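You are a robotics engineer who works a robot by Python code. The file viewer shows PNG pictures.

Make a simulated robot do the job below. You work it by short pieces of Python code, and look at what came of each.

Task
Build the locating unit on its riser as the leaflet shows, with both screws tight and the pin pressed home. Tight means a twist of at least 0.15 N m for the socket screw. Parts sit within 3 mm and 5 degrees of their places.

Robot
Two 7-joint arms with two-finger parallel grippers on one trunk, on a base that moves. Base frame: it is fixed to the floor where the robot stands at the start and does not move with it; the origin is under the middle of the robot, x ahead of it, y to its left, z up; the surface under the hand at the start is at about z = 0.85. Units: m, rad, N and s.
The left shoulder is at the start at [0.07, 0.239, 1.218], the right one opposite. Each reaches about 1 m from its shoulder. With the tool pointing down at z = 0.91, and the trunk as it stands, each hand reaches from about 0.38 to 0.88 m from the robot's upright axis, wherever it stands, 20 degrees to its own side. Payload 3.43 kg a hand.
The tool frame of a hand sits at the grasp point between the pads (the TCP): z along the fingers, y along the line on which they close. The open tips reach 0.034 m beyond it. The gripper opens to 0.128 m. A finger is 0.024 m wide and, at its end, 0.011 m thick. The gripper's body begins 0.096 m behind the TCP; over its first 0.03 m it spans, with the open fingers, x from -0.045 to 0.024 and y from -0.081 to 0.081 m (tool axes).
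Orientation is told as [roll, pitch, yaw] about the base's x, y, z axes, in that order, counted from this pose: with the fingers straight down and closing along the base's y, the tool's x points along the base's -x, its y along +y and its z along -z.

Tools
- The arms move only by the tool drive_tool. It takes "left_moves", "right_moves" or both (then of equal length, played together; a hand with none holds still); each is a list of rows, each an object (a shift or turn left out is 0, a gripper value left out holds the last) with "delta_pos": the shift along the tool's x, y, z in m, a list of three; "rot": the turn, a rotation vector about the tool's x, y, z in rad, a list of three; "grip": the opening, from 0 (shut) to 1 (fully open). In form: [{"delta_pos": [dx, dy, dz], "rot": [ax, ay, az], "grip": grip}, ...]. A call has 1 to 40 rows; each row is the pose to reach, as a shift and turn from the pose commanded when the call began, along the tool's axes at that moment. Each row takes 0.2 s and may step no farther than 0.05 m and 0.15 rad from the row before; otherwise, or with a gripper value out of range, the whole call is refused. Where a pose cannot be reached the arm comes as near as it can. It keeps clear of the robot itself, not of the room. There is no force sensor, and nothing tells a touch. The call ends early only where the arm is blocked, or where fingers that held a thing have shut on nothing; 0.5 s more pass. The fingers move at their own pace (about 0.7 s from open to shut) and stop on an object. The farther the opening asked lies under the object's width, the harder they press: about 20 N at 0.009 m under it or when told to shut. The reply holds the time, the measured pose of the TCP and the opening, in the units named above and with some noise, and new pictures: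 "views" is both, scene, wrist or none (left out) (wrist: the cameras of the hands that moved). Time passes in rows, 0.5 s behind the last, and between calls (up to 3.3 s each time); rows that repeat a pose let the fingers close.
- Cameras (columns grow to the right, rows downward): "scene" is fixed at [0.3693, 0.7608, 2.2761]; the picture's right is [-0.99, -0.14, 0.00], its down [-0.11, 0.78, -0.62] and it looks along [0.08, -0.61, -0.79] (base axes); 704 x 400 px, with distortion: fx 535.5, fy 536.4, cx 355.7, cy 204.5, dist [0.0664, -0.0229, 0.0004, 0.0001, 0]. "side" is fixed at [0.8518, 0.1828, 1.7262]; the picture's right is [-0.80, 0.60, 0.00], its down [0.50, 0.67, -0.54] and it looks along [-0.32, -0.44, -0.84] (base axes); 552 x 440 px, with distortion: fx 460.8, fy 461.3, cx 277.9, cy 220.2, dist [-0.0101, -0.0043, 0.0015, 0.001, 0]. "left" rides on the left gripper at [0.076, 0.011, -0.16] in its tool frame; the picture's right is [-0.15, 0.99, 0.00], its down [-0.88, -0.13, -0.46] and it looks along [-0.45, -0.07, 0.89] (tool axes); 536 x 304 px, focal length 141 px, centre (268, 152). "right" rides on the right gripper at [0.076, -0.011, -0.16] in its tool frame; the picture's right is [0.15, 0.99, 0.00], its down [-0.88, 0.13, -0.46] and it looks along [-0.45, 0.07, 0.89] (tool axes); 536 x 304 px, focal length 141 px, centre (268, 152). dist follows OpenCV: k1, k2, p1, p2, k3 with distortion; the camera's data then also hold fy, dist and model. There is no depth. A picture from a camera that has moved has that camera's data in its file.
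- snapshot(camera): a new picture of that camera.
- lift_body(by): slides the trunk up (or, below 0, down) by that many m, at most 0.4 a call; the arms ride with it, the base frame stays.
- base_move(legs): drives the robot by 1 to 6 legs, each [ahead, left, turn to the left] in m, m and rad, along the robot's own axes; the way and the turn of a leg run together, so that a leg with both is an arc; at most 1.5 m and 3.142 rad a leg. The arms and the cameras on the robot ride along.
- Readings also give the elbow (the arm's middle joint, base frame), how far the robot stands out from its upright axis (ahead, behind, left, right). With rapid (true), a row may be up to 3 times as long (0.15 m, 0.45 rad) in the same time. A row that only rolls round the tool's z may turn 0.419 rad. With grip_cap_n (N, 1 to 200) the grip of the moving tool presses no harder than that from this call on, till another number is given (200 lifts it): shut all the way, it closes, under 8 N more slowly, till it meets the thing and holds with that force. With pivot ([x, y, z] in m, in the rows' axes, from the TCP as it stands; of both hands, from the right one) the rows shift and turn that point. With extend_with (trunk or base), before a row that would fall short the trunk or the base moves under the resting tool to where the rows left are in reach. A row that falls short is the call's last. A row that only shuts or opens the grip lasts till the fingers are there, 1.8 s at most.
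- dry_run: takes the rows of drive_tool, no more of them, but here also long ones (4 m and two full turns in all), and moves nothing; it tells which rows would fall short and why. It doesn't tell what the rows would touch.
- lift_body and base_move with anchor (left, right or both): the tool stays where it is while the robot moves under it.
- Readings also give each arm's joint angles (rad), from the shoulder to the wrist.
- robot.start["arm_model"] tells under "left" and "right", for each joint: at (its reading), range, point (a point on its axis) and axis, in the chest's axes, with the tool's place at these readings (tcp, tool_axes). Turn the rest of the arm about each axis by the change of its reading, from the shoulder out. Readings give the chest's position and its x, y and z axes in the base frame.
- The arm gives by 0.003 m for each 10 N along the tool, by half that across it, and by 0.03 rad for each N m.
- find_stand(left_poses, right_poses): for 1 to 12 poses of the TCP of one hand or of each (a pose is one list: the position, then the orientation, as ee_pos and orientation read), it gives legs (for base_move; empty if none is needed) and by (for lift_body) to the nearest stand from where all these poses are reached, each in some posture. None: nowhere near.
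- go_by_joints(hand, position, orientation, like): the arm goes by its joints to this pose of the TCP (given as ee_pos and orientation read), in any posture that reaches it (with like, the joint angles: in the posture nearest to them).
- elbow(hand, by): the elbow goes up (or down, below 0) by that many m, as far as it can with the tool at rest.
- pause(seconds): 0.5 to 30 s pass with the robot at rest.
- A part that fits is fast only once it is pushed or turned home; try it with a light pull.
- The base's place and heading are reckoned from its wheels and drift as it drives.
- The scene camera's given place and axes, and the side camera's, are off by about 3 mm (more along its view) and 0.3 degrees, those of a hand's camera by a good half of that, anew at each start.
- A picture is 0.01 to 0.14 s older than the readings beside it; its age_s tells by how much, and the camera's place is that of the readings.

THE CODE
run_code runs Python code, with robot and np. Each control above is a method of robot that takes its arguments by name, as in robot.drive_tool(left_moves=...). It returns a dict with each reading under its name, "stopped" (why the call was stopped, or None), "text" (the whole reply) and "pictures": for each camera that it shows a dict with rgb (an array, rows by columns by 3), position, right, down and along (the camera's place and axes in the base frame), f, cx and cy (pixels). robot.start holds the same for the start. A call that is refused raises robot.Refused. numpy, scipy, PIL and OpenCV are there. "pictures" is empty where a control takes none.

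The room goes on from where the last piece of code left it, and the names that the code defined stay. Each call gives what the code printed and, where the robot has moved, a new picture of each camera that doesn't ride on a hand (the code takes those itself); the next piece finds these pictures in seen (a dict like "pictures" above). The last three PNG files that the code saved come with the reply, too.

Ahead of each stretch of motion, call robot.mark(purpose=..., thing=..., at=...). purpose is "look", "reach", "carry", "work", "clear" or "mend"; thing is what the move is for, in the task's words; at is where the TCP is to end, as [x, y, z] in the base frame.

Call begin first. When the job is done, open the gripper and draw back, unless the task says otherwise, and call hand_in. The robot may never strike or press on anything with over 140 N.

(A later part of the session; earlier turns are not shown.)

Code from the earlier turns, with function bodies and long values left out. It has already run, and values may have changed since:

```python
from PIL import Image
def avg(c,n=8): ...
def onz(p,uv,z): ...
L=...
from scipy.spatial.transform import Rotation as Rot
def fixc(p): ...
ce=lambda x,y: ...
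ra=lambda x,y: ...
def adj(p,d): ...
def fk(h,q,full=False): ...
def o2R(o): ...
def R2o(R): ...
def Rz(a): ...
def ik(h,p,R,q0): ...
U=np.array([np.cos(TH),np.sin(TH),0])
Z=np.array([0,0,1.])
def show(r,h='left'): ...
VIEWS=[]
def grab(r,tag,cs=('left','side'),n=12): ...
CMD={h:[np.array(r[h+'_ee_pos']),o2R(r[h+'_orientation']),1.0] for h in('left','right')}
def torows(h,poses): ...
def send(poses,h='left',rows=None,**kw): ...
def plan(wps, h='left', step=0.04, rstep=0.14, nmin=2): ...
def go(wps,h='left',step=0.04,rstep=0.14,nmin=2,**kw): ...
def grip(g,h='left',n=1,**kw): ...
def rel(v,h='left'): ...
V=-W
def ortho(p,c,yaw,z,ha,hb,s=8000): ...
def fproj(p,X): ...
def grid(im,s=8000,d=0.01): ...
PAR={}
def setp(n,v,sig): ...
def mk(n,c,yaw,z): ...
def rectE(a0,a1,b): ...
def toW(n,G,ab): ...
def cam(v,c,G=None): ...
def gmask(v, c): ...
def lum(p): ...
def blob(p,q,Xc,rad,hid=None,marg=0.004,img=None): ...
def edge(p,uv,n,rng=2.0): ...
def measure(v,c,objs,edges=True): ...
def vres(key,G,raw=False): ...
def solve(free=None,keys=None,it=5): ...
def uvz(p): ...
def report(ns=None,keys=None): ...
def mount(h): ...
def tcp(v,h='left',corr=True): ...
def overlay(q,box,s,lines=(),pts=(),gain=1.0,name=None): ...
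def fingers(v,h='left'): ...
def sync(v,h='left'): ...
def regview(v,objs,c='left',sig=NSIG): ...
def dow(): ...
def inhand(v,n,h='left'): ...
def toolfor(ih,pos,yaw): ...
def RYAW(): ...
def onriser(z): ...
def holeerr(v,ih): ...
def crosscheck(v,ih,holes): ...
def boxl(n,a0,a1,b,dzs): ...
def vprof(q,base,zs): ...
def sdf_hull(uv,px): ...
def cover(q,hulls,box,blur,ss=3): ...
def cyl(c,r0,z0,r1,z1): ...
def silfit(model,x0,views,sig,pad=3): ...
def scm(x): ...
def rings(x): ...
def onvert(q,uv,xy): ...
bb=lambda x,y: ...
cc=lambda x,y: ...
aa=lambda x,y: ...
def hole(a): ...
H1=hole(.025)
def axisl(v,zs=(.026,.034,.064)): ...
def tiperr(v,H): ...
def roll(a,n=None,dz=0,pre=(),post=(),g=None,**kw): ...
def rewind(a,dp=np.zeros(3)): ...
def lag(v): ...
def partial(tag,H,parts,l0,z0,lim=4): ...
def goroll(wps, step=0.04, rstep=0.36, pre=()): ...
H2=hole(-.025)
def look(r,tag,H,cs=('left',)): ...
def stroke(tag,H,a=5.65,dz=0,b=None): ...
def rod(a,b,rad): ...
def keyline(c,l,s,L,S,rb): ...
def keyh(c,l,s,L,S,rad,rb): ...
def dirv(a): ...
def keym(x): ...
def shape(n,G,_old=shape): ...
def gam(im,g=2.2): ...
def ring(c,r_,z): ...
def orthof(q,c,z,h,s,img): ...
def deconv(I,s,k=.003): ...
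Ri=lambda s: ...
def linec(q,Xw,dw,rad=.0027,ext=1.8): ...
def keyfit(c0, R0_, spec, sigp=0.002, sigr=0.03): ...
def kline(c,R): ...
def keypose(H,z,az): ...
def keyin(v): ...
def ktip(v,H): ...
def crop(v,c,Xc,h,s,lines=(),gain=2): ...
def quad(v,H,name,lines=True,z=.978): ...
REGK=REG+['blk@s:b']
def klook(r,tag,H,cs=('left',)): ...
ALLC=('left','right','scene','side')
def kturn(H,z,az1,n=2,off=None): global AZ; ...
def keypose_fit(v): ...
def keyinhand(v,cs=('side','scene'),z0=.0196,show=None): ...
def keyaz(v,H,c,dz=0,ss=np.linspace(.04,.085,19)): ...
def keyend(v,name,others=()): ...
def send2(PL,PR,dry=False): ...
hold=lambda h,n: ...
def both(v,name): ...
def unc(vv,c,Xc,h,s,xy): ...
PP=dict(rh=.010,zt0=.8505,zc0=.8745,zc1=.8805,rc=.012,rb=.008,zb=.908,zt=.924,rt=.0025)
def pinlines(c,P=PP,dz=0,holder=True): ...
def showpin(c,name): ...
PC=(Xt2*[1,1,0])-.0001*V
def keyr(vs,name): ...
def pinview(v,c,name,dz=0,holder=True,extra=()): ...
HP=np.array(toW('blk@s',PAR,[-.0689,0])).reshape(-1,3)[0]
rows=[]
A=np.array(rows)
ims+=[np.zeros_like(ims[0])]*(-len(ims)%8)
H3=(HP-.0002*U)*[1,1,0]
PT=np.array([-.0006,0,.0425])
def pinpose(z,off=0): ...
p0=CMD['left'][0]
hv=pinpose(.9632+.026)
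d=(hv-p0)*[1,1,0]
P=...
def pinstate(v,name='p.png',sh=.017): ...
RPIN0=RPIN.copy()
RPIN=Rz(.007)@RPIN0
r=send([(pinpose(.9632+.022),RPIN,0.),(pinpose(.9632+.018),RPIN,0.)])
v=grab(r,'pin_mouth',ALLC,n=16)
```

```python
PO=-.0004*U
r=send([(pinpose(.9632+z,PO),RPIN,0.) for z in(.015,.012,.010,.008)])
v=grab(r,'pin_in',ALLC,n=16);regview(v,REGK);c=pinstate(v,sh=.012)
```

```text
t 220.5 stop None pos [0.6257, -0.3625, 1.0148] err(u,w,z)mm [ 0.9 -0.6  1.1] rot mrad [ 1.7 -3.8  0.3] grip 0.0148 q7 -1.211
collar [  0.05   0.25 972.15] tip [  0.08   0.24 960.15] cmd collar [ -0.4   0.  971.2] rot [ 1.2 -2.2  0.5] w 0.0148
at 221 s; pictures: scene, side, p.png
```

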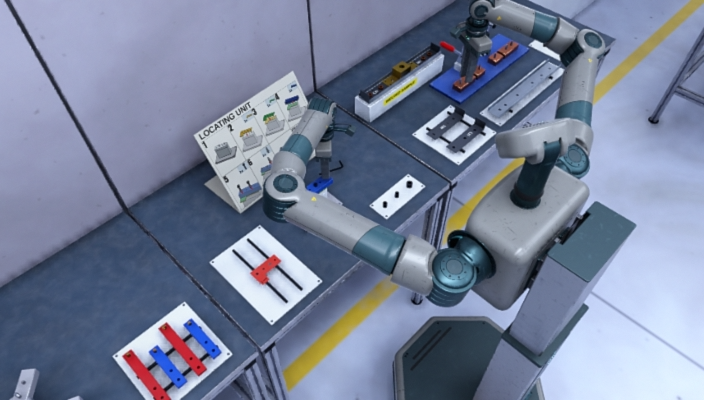

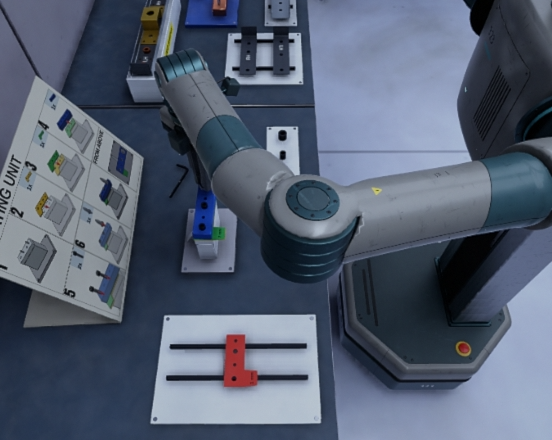

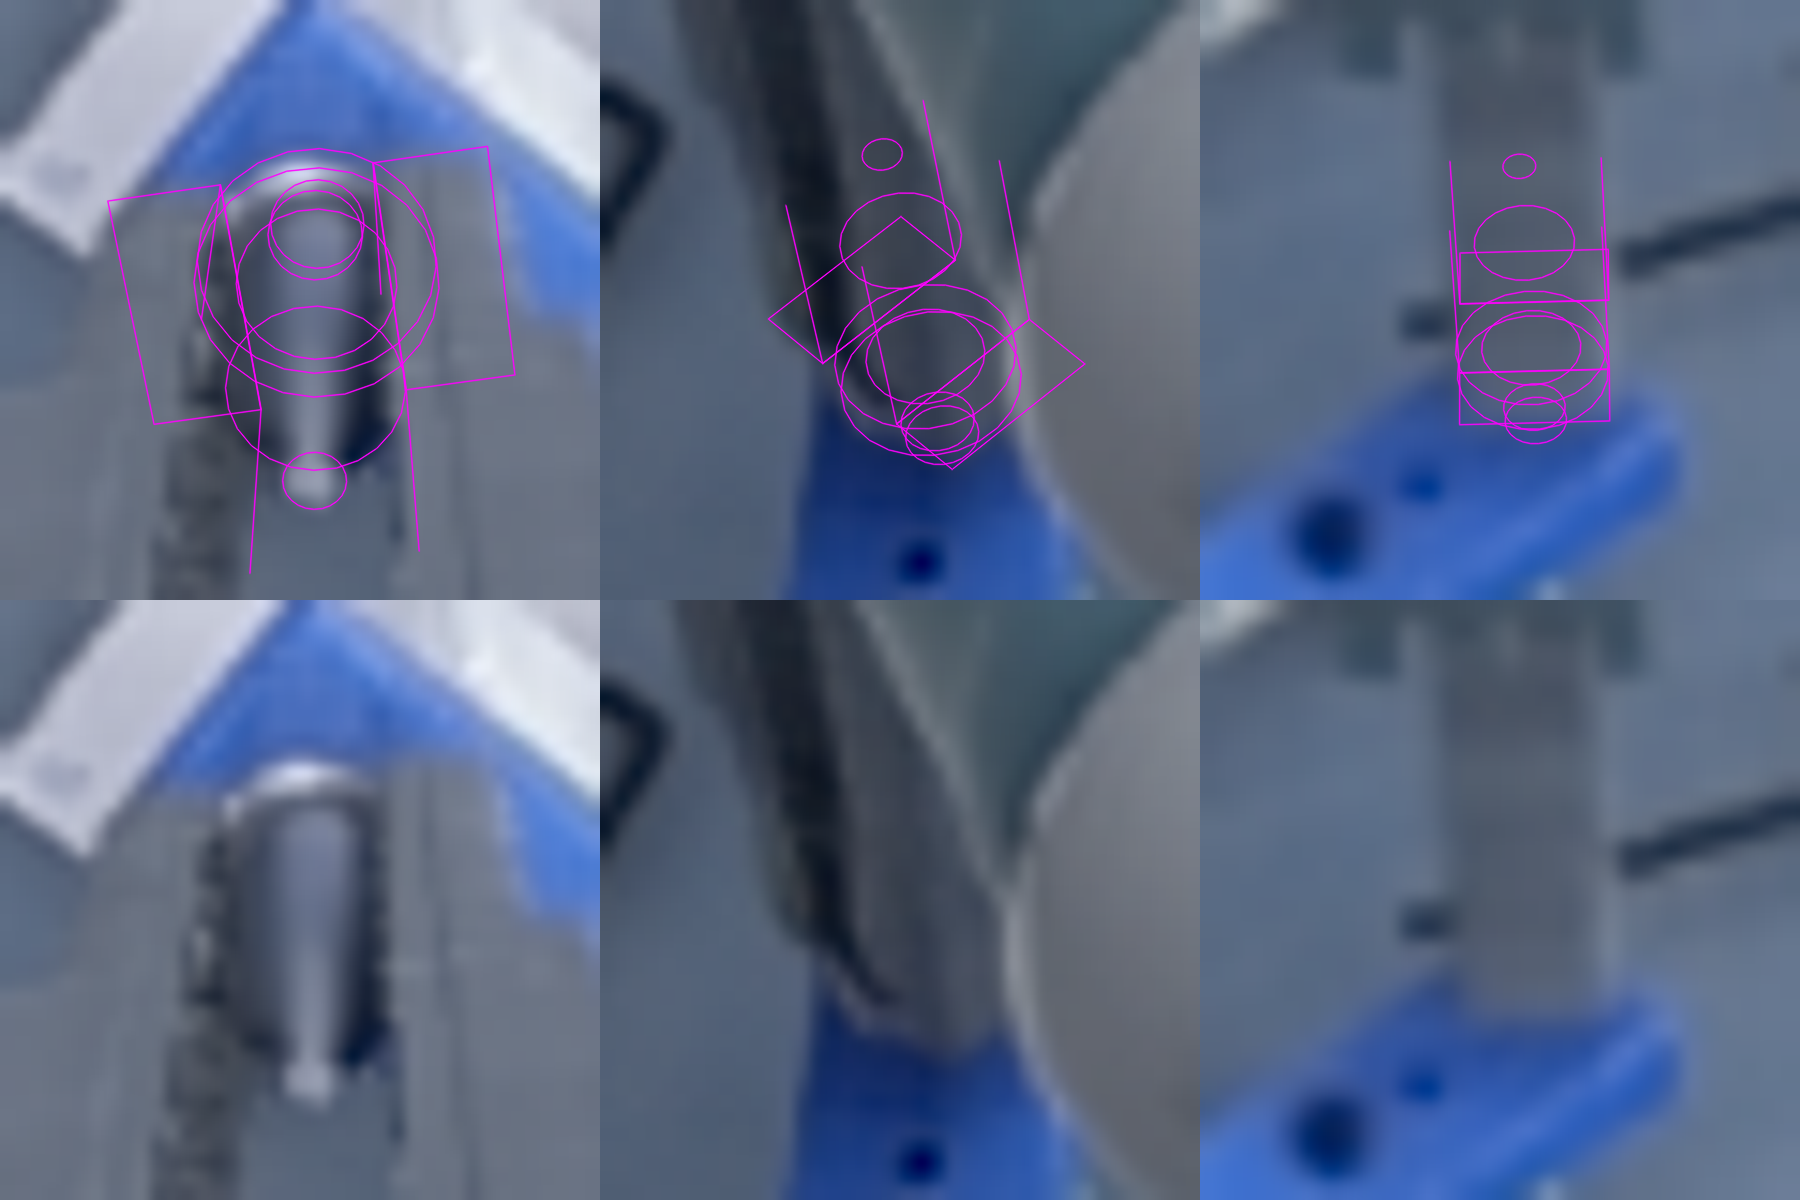

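```python
robot.mark(purpose='work',thing='pin',at=[float(x) for x in pinpose(.9632)])
PO=-.0003*U
r=send([(pinpose(.9632+z,PO),RPIN,0.) for z in(.006,.004,.002)])
v=grab(r,'pin_p1',ALLC,n=16);regview(v,REGK);c=pinstate(v,sh=.012)
```

```text
t 221.4 stop None pos [0.6247, -0.3634, 1.0123] err(u,w,z)mm [-0.5 -0.8  4.6] rot mrad [ 0.7 -3.9  0.3] grip 0.0149 q7 -1.211
collar [ -0.16   0.4  969.25] tip [ -0.12   0.36 957.25] cmd collar [ -0.3  -0.  965.2] rot [ 0.7 -4.7  0.3] w 0.0149
at 221 s; pictures: scene, side, p.png
```

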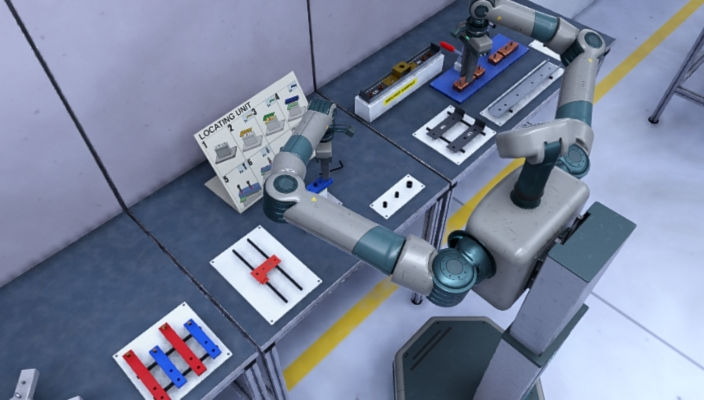

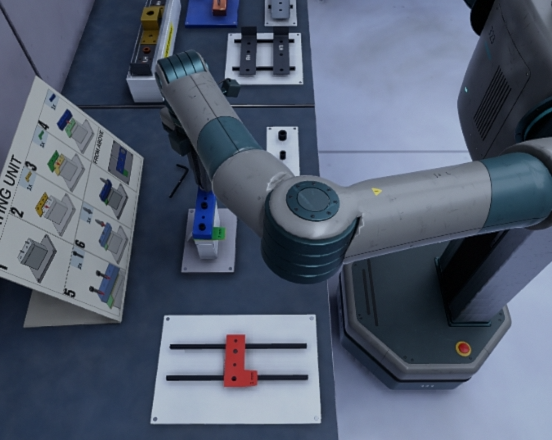

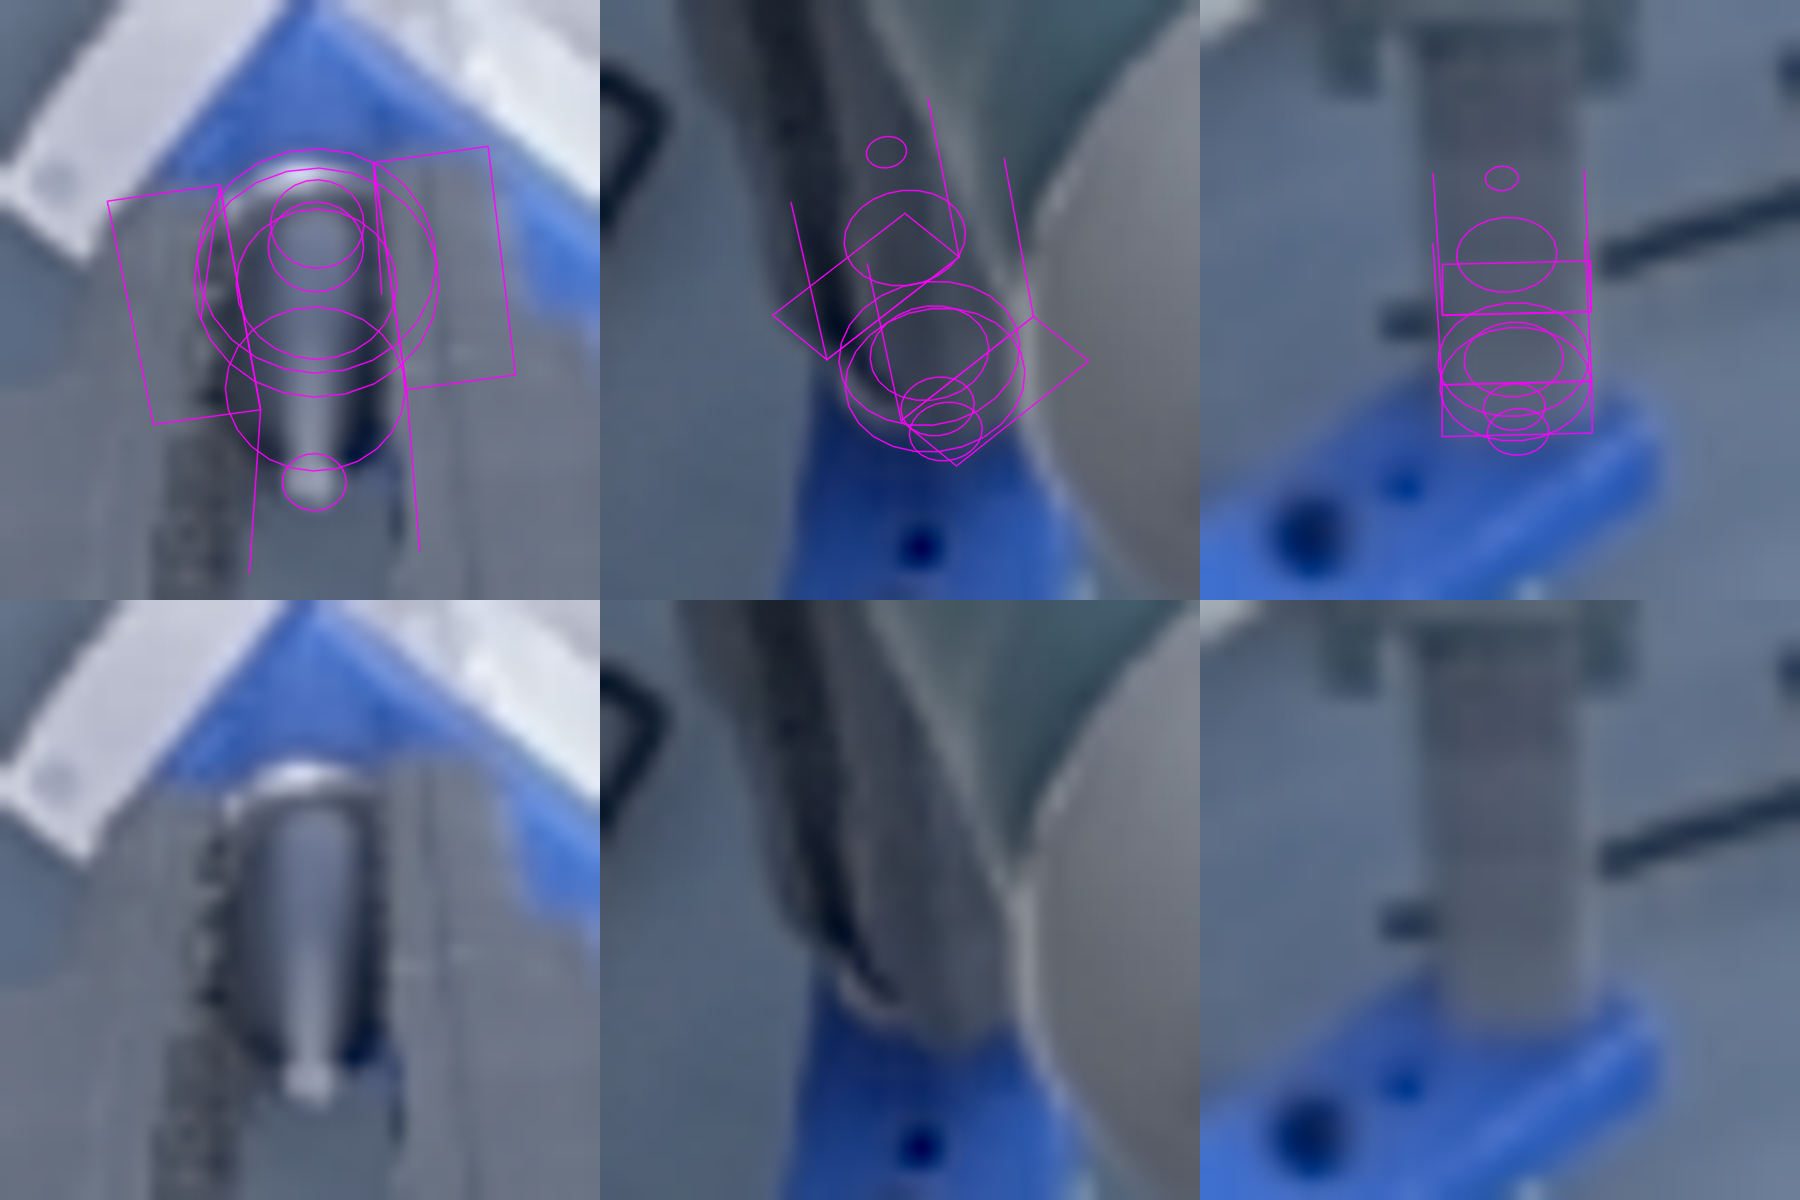

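```python
PO=-.0002*U+.0001*V
r=send([(pinpose(.9632+z,PO),RPIN,0.) for z in(0,-.002,-.004,-.006)])
v=grab(r,'pin_p2',ALLC,n=16);regview(v,REGK);c=pinstate(v,sh=.012)
```

```text
t 222.5 stop None pos [0.6259, -0.3632, 1.0066] err(u,w,z)mm [0.2 0.1 6.9] rot mrad [ 0.7 -3.9  0.3] grip 0.0149 q7 -1.213
collar [ -0.03   0.36 963.95] tip [ -0.     0.33 951.95] cmd collar [ -0.2   0.1 957.2] rot [ 0.6 -3.7  0.7] w 0.0149
at 223 s; pictures: scene, side, p.png
```

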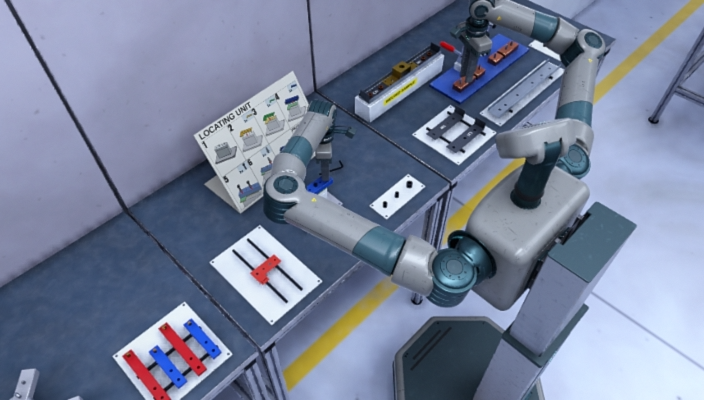

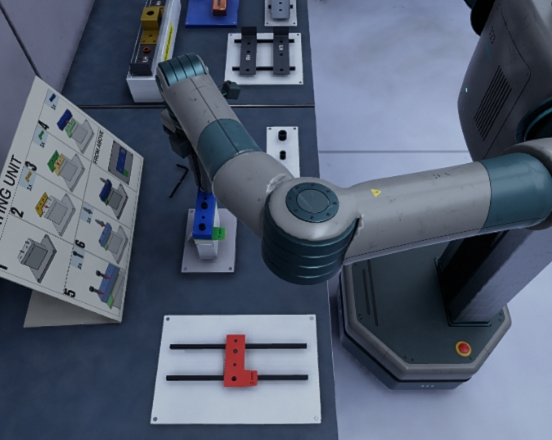

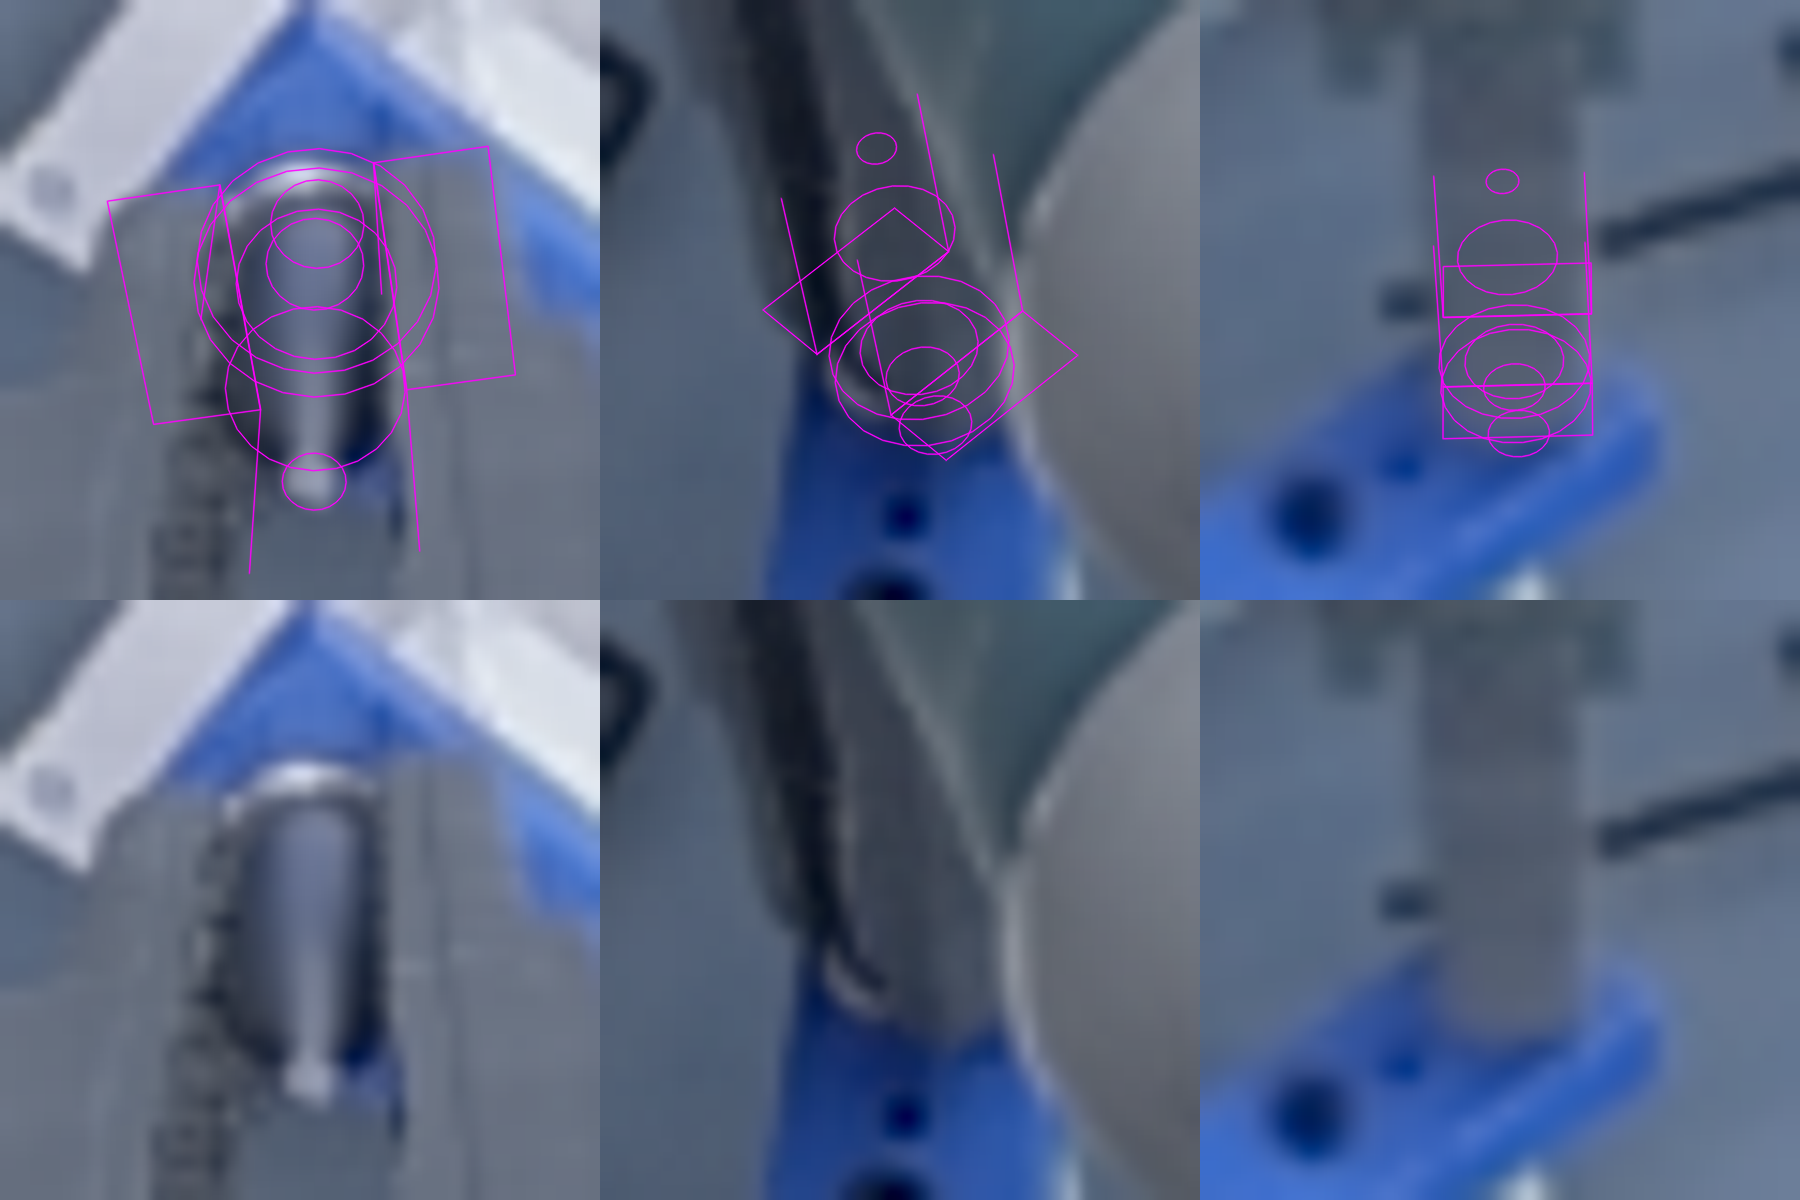

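```python
r=send([(pinpose(.9632+z,PO),RPIN,0.) for z in(-.008,-.010,-.012)])
v=grab(r,'pin_p3',ALLC,n=16);regview(v,REGK);c=pinstate(v,sh=.012);print(PAR['blk@s'])
```

```text
t 223.3 stop None pos [0.6258, -0.3631, 1.0065] err(u,w,z)mm [ 0.2 -0.  12.8] rot mrad [-1.6 -2.3  0.3] grip 0.015 q7 -1.213
collar [ -0.03   0.23 963.96] tip [ -0.01   0.18 951.96] cmd collar [ -0.2   0.1 951.2] rot [-1.3 -4.2  2. ] w 0.015
[ 0.6679 -0.3086  0.9632  0.9275]
at 223 s; pictures: scene, side, p.png
```

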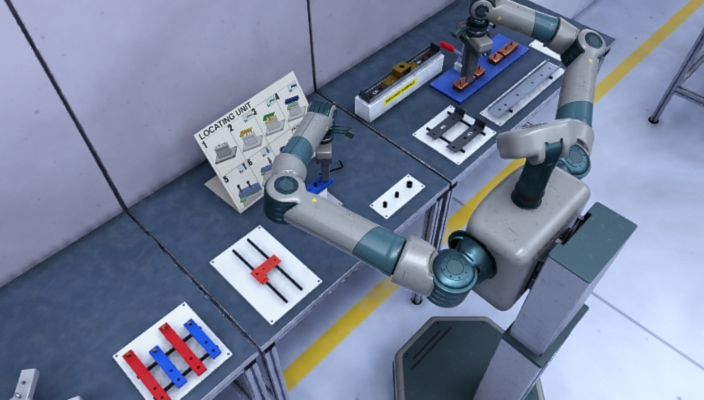

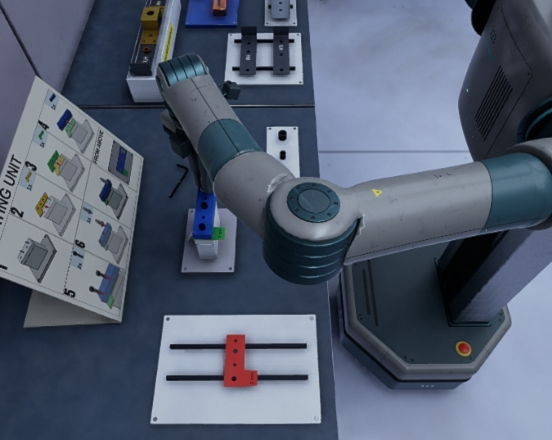

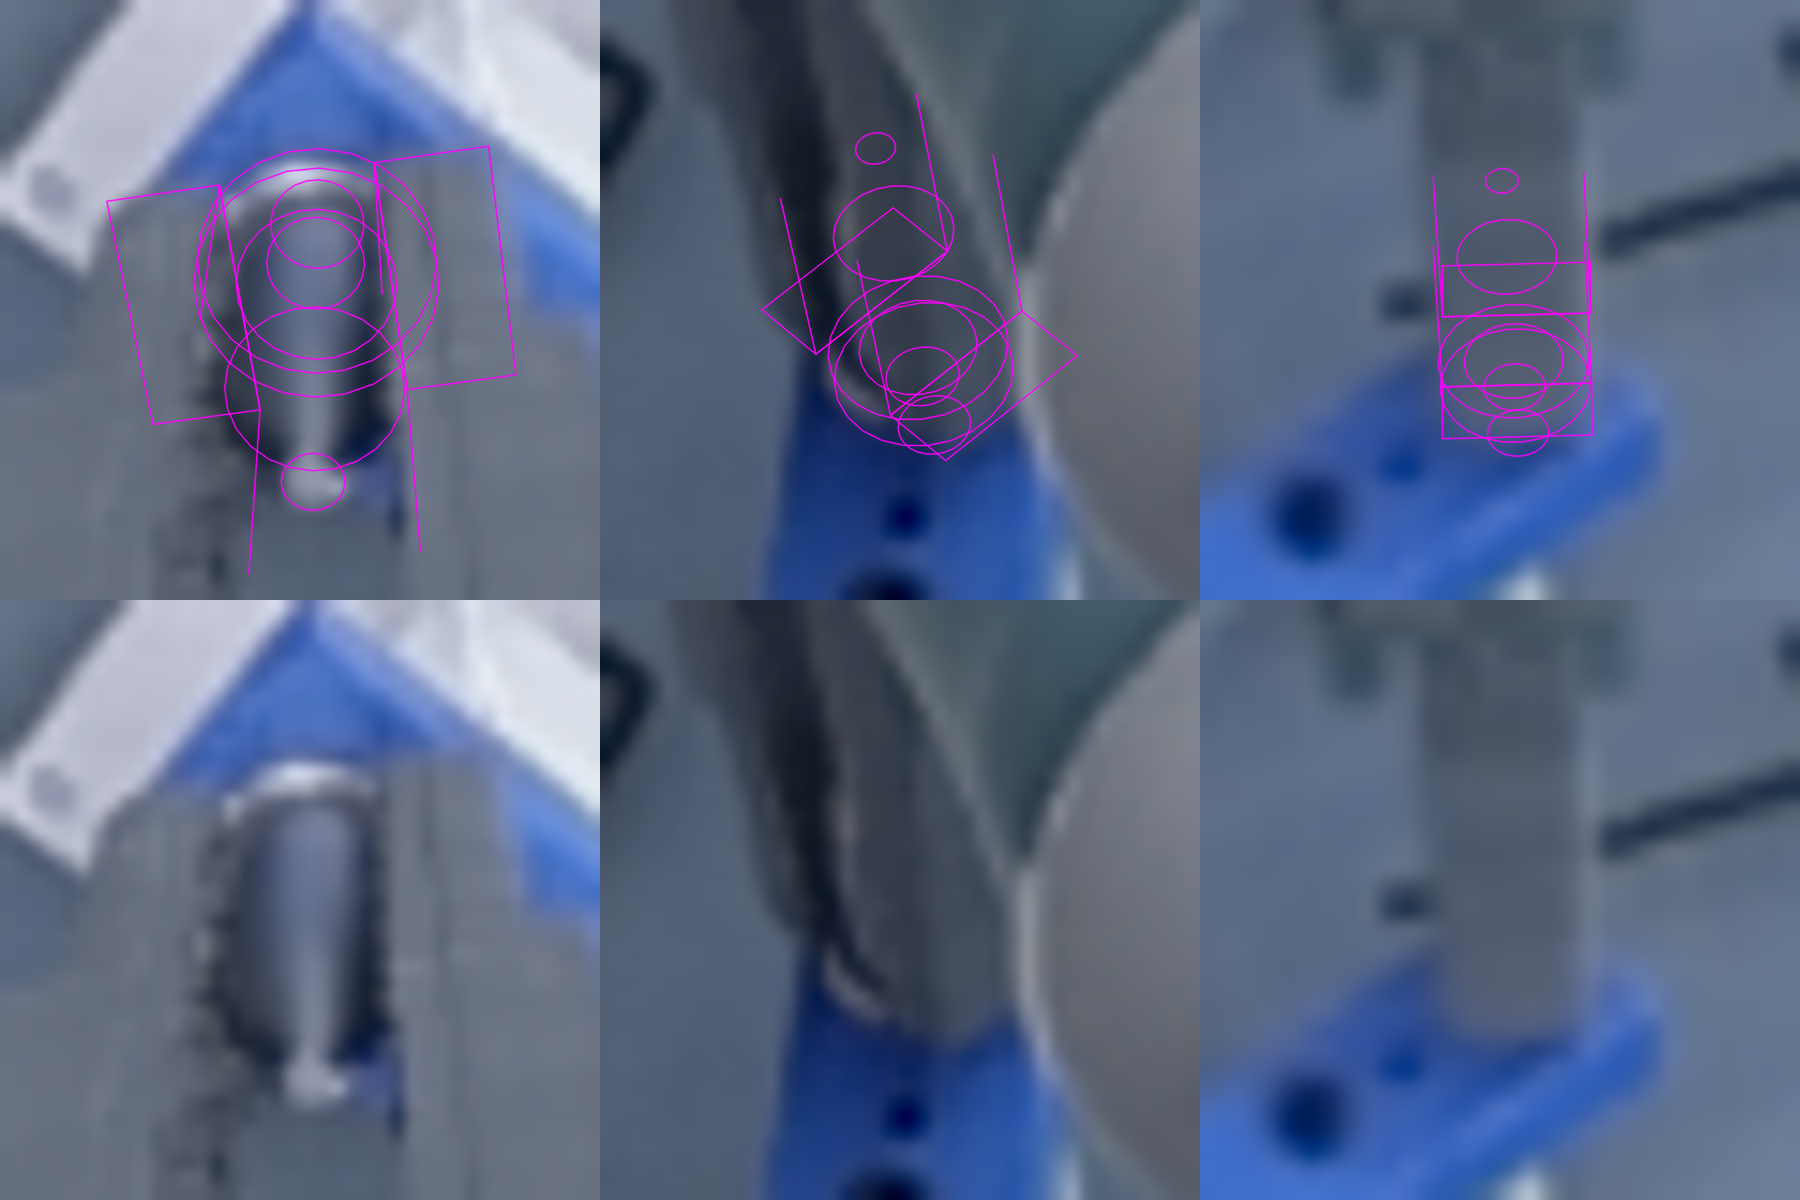

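```python
VT={x['tag']:x for x in VIEWS}
vs=[]
for tg in('pin_hover','pin_mouth','pin_in','pin_p1','pin_p2','pin_p3'):
    q=cam(VT[tg],'left');print(tg,fproj(q,PC+Z*.86)[0],uvz(q['position']));vs.append((VT[tg],'left'))
model=lambda x:[cyl(x[:2],x[2],.8518,x[2],x[3])]
x0=np.array([PC[0],PC[1],.0103,.869])
for name,views in(('left',vs),('side',[(VT['pin_p3'],'side')]),('scene',[(VT['pin_p3'],'scene')])):
    x,res=silfit(model,x0,views,np.array([.002,.002,.002,.01]));print(name,uvz(np.r_[x[:2],x[3]]),x[2],res)
    if name=='left': xl=x
L=[ring(np.r_[xl[:2],0],xl[2],.8518),ring(np.r_[xl[:2],0],xl[2],xl[3])]
ims=[crop(VT['pin_p3'],cc,PC+Z*.865,h,s,L,gain=1.6) for cc,h,s in(('left',15,20),('side',15,20),('scene',12,25))]
ims2=[crop(VT['k2b_in'],cc,PC+Z*.865,h,s,L,gain=1.6) for cc,h,s in(('left',15,20),('side',15,20),('scene',12,25))]
Image.fromarray(np.vstack([np.hstack(ims),np.hstack(ims2)])).save('h.png')
```

```text
pin_hover [202.6847 -72.2656] [  33.31 -658.08 1191.97]
pin_mouth [200.2564 -79.036 ] [  34.   -658.94 1183.14]
pin_in [197.8437 -86.0322] [  33.37 -657.76 1174.45]
pin_p1 [196.7437 -88.8165] [  32.95 -657.14 1171.37]
pin_p2 [195.0455 -92.9863] [  33.2  -657.34 1166.13]
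pin_p3 [195.497  -93.2783] [  33.38 -657.23 1166.11]
Traceback (most recent call last):
  File "code112", line 8, in <module>
    x,res=silfit(model,x0,views,np.array([.002,.002,.002,.01]));print(name,uvz(np.r_[x[:2],x[3]]),x[2],res)
          ~~~~~~^^^^^^^^^^^^^^^^^^^^^^^^^^^^^^^^^^^^^^^^^^^^^^^
  File "code34", line 20, in silfit
    m=binary_dilation(cover(q,model(x0),box,.3)>.3,iterations=pad)&~gmask(vv,c)[box[1]:box[3],box[0]:box[2]]
      ~~~~~~~~~~~~~~~~~~~~~~~~~~~~~~~~~~~~~~~~~~~~~~~~~~~~~~~~~~~~^~~~~~~~~~~~~~~~~~~~~~~~~~~~~~~~~~~~~~~~~~
ValueError: operands could not be broadcast together with shapes (0,27) (253,27)
at 223 s; pictures: none, as the robot has not moved
```

```python
vh={'tag':'holder','r':v['r'],'side':fixc(avg('side',16)),'scene':fixc(avg('scene',16))}
for name,views in(('side',[(vh,'side')]),('scene',[(vh,'scene')])):
    x,res=silfit(model,x0,views,np.array([.002,.002,.002,.01]),pad=2);print(name,uvz(np.r_[x[:2],x[3]]),x[2],res)
    if name=='side': xl=x
L=[ring(np.r_[xl[:2],0],xl[2],.8518),ring(np.r_[xl[:2],0],xl[2],xl[3])]
ims=[crop(vv,cc,PC+Z*.865,h,s,l,gain=1.6) for vv,l in((vh,L),(vh,[]),(VT['k2b_in'],L)) for cc,h,s in(('side',15,20),('scene',12,25))]
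Image.fromarray(np.vstack([np.hstack(ims[0::2]),np.hstack(ims[1::2])])).save('h.png')
```

```text
side [-162.02 -559.16  869.57] 0.01034209871609144 0.5179612160487924
scene [-162.18 -559.71  868.16] 0.00995510665089617 0.45656216536177385
at 223 s; pictures: h.png
```

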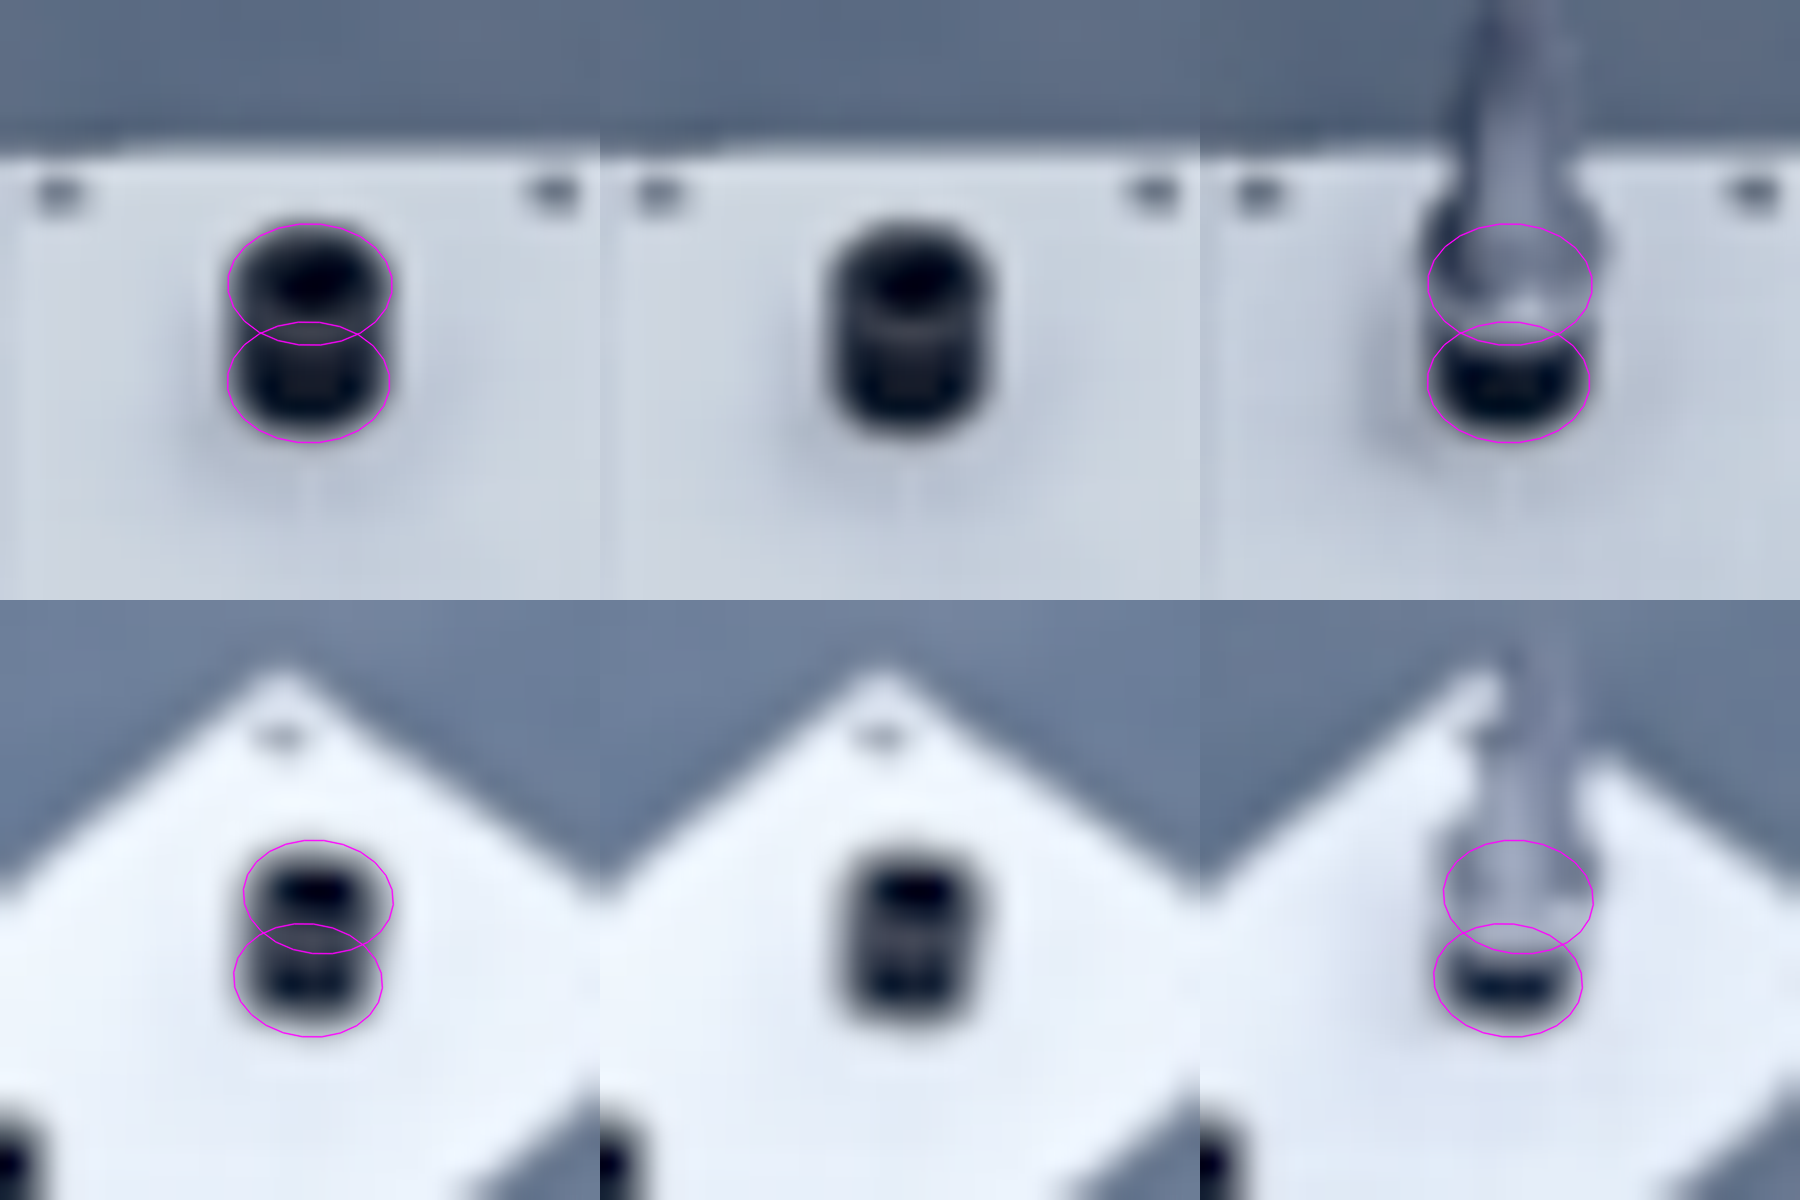

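```python
r=send([(pinpose(.9632+z,PO),RPIN,0.) for z in(-.006,-.001,.0015,.003)])
v=grab(r,'pin_pull',ALLC,n=16);regview(v,REGK);c=pinstate(v,sh=.012)
```

```text
t 224.5 stop None pos [0.626, -0.3632, 1.0065] err(u,w,z)mm [ 0.3  0.2 -2.2] rot mrad [1.  0.2 1.3] grip 0.015 q7 -1.208
collar [  0.05   0.18 963.95] tip [  0.06   0.17 951.95] cmd collar [ -0.2   0.1 966.2] rot [ 0.8 -1.4  1.3] w 0.015
at 224 s; pictures: scene, side, p.png
```

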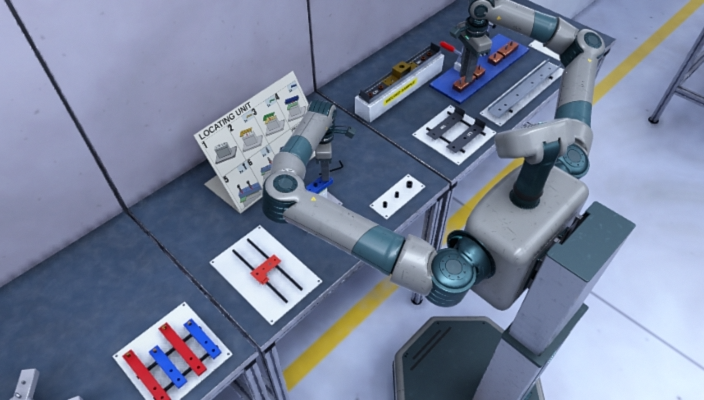

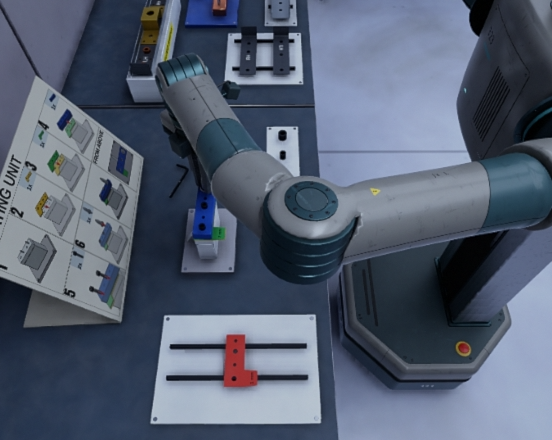

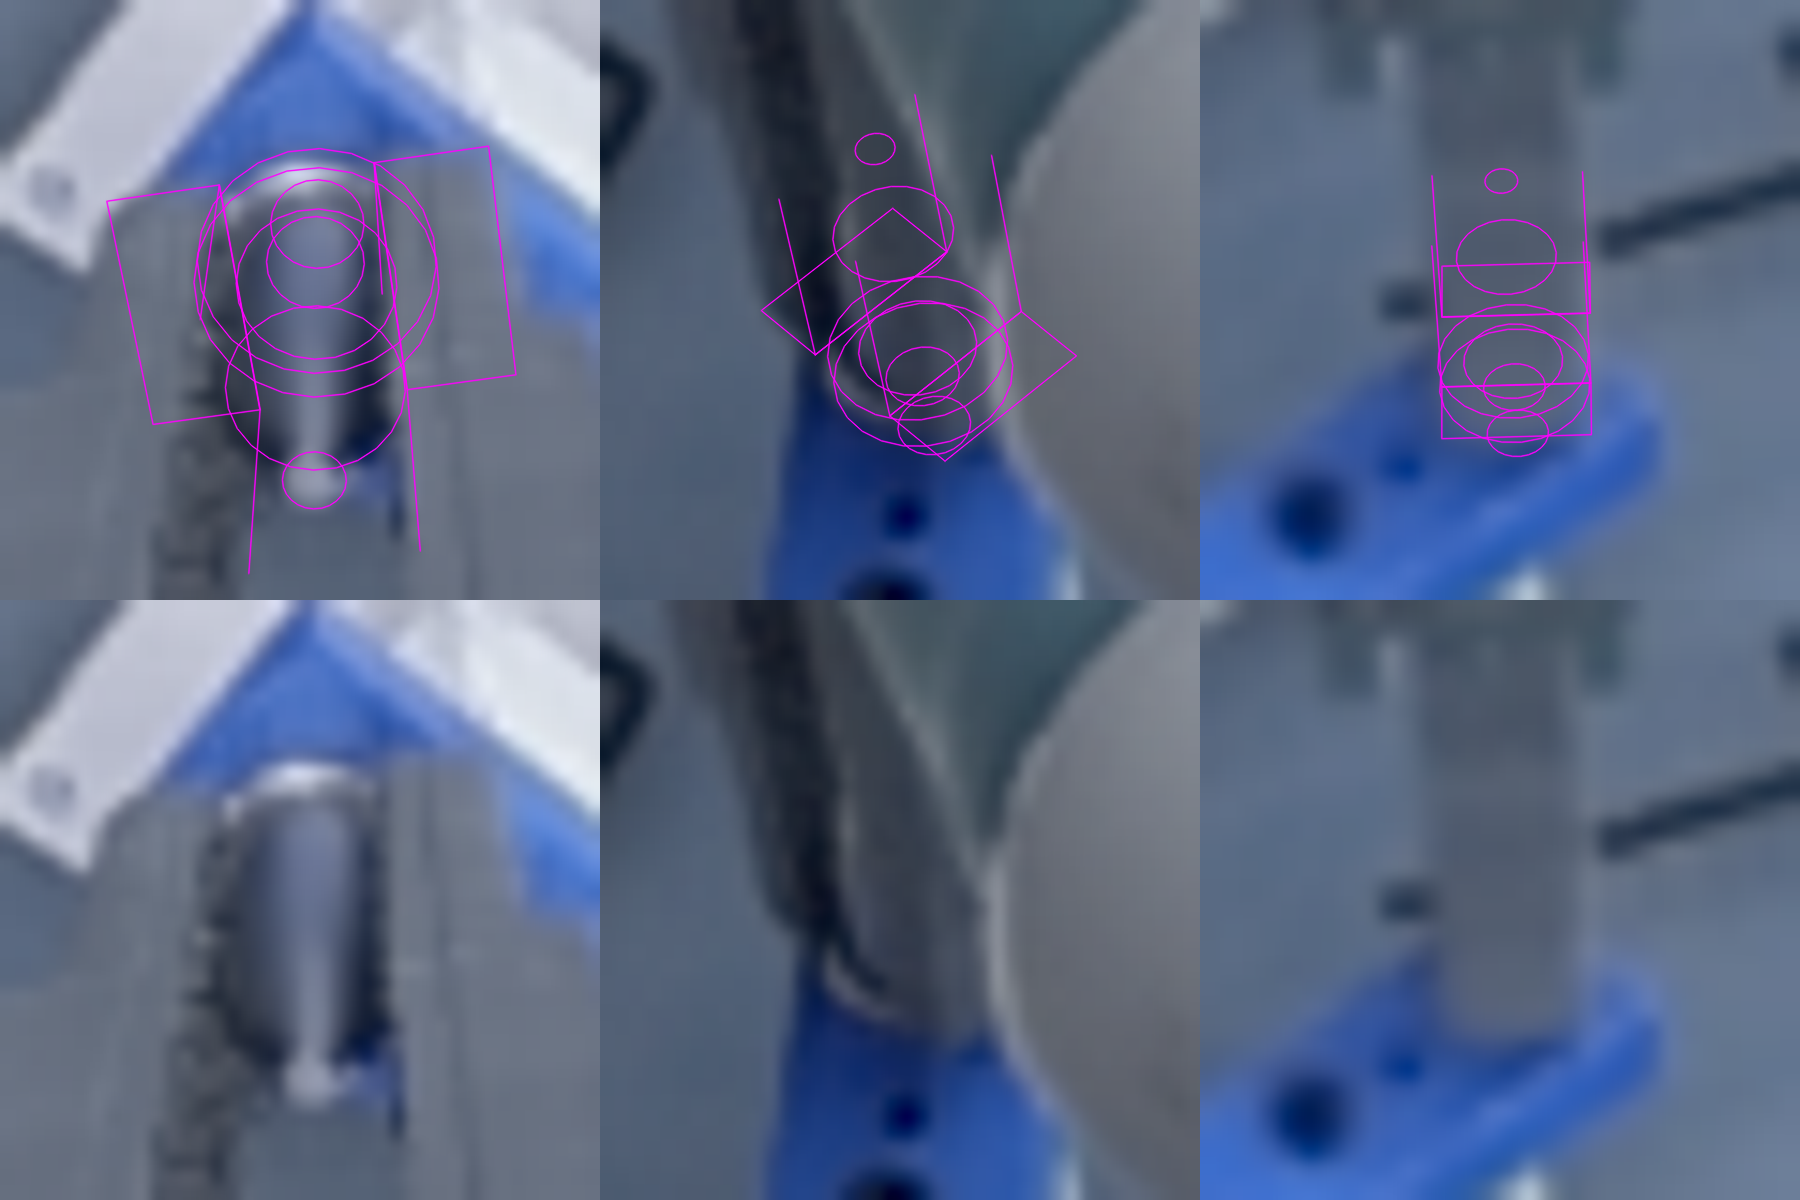

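```python
END=.16*U-.55*V+1.16*Z
robot.mark(purpose='clear',thing='pin',at=[float(x) for x in END])
r=send([(CMD['left'][0],CMD['left'][1],.034/.128)])
assert r['left_grip_width']>.028
p0=CMD['left'][0]
PL=plan([(p0+Z*.03,None,None),(p0+Z*.062,None,.35),(p0+Z*.115+.05*V+.024*U,None,.7),(END,None,1.)],step=.036)
g0=CMD['right'][2];PR=[(CMD['right'][0],CMD['right'][1],max(g0,g) if i>2 else g0) for i,(p,R,g) in enumerate(PL)]
print([uvz(p).round() for p,R,g in PL])
r=send2(PL,PR)
v=grab(r,'end',ALLC,n=16);v['side']=fixc(avg('side',12));v['scene']=fixc(avg('scene',12));regview(v,REGK)
PP.update(zc0=.8698,zc1=.8778,rc=.012,rb=.0075)
L=pinlines(H3,PP,.9632-.8698,False)+[ring(H,.006,z) for H in(H1,H2) for z in(.9632,)]
Xc=(H2+H3)/2+.015*U+Z*.965
ims=[[crop(v,cc,Xc,h,s,l,gain=1.6) for cc,h,s in(('left',50,6),('side',50,6),('scene',30,10))] for l in(L,[])]
Image.fromarray(np.vstack([np.hstack(x) for x in ims])).save('p.png')
print(PAR['blk@s'])
```

```text
t 225.2 stop None pos [0.6259, -0.3646, 1.0086] err(u,w,z)mm [-0.9  0.9 -0.1] rot mrad [1.  0.2 1.3] grip 0.0341 q7 -1.211
[array([  79., -719., 1022.]), array([  79., -719., 1048.]), array([  80., -718., 1079.]), array([  90., -697., 1105.]), array([ 103., -670., 1123.]), array([ 115., -645., 1136.]), array([ 128., -618., 1148.]), array([ 142., -588., 1156.]), array([ 154., -563., 1160.]), array([ 160., -550., 1160.])]
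left t 227.8 stop None err uvz [ 0.8   0.55 -0.1 ] rot [-3.9 -0.7 -1.7] grip 0.1264 q7 -0.948
right t 227.8 stop None err uvz [-1.21  3.12 -2.2 ] rot [-0.7 -2.8 -2.8] grip 0.1265 q7 -0.552
[ 0.6679 -0.3086  0.9632  0.9275]
at 228 s; pictures: scene, side, p.png
```

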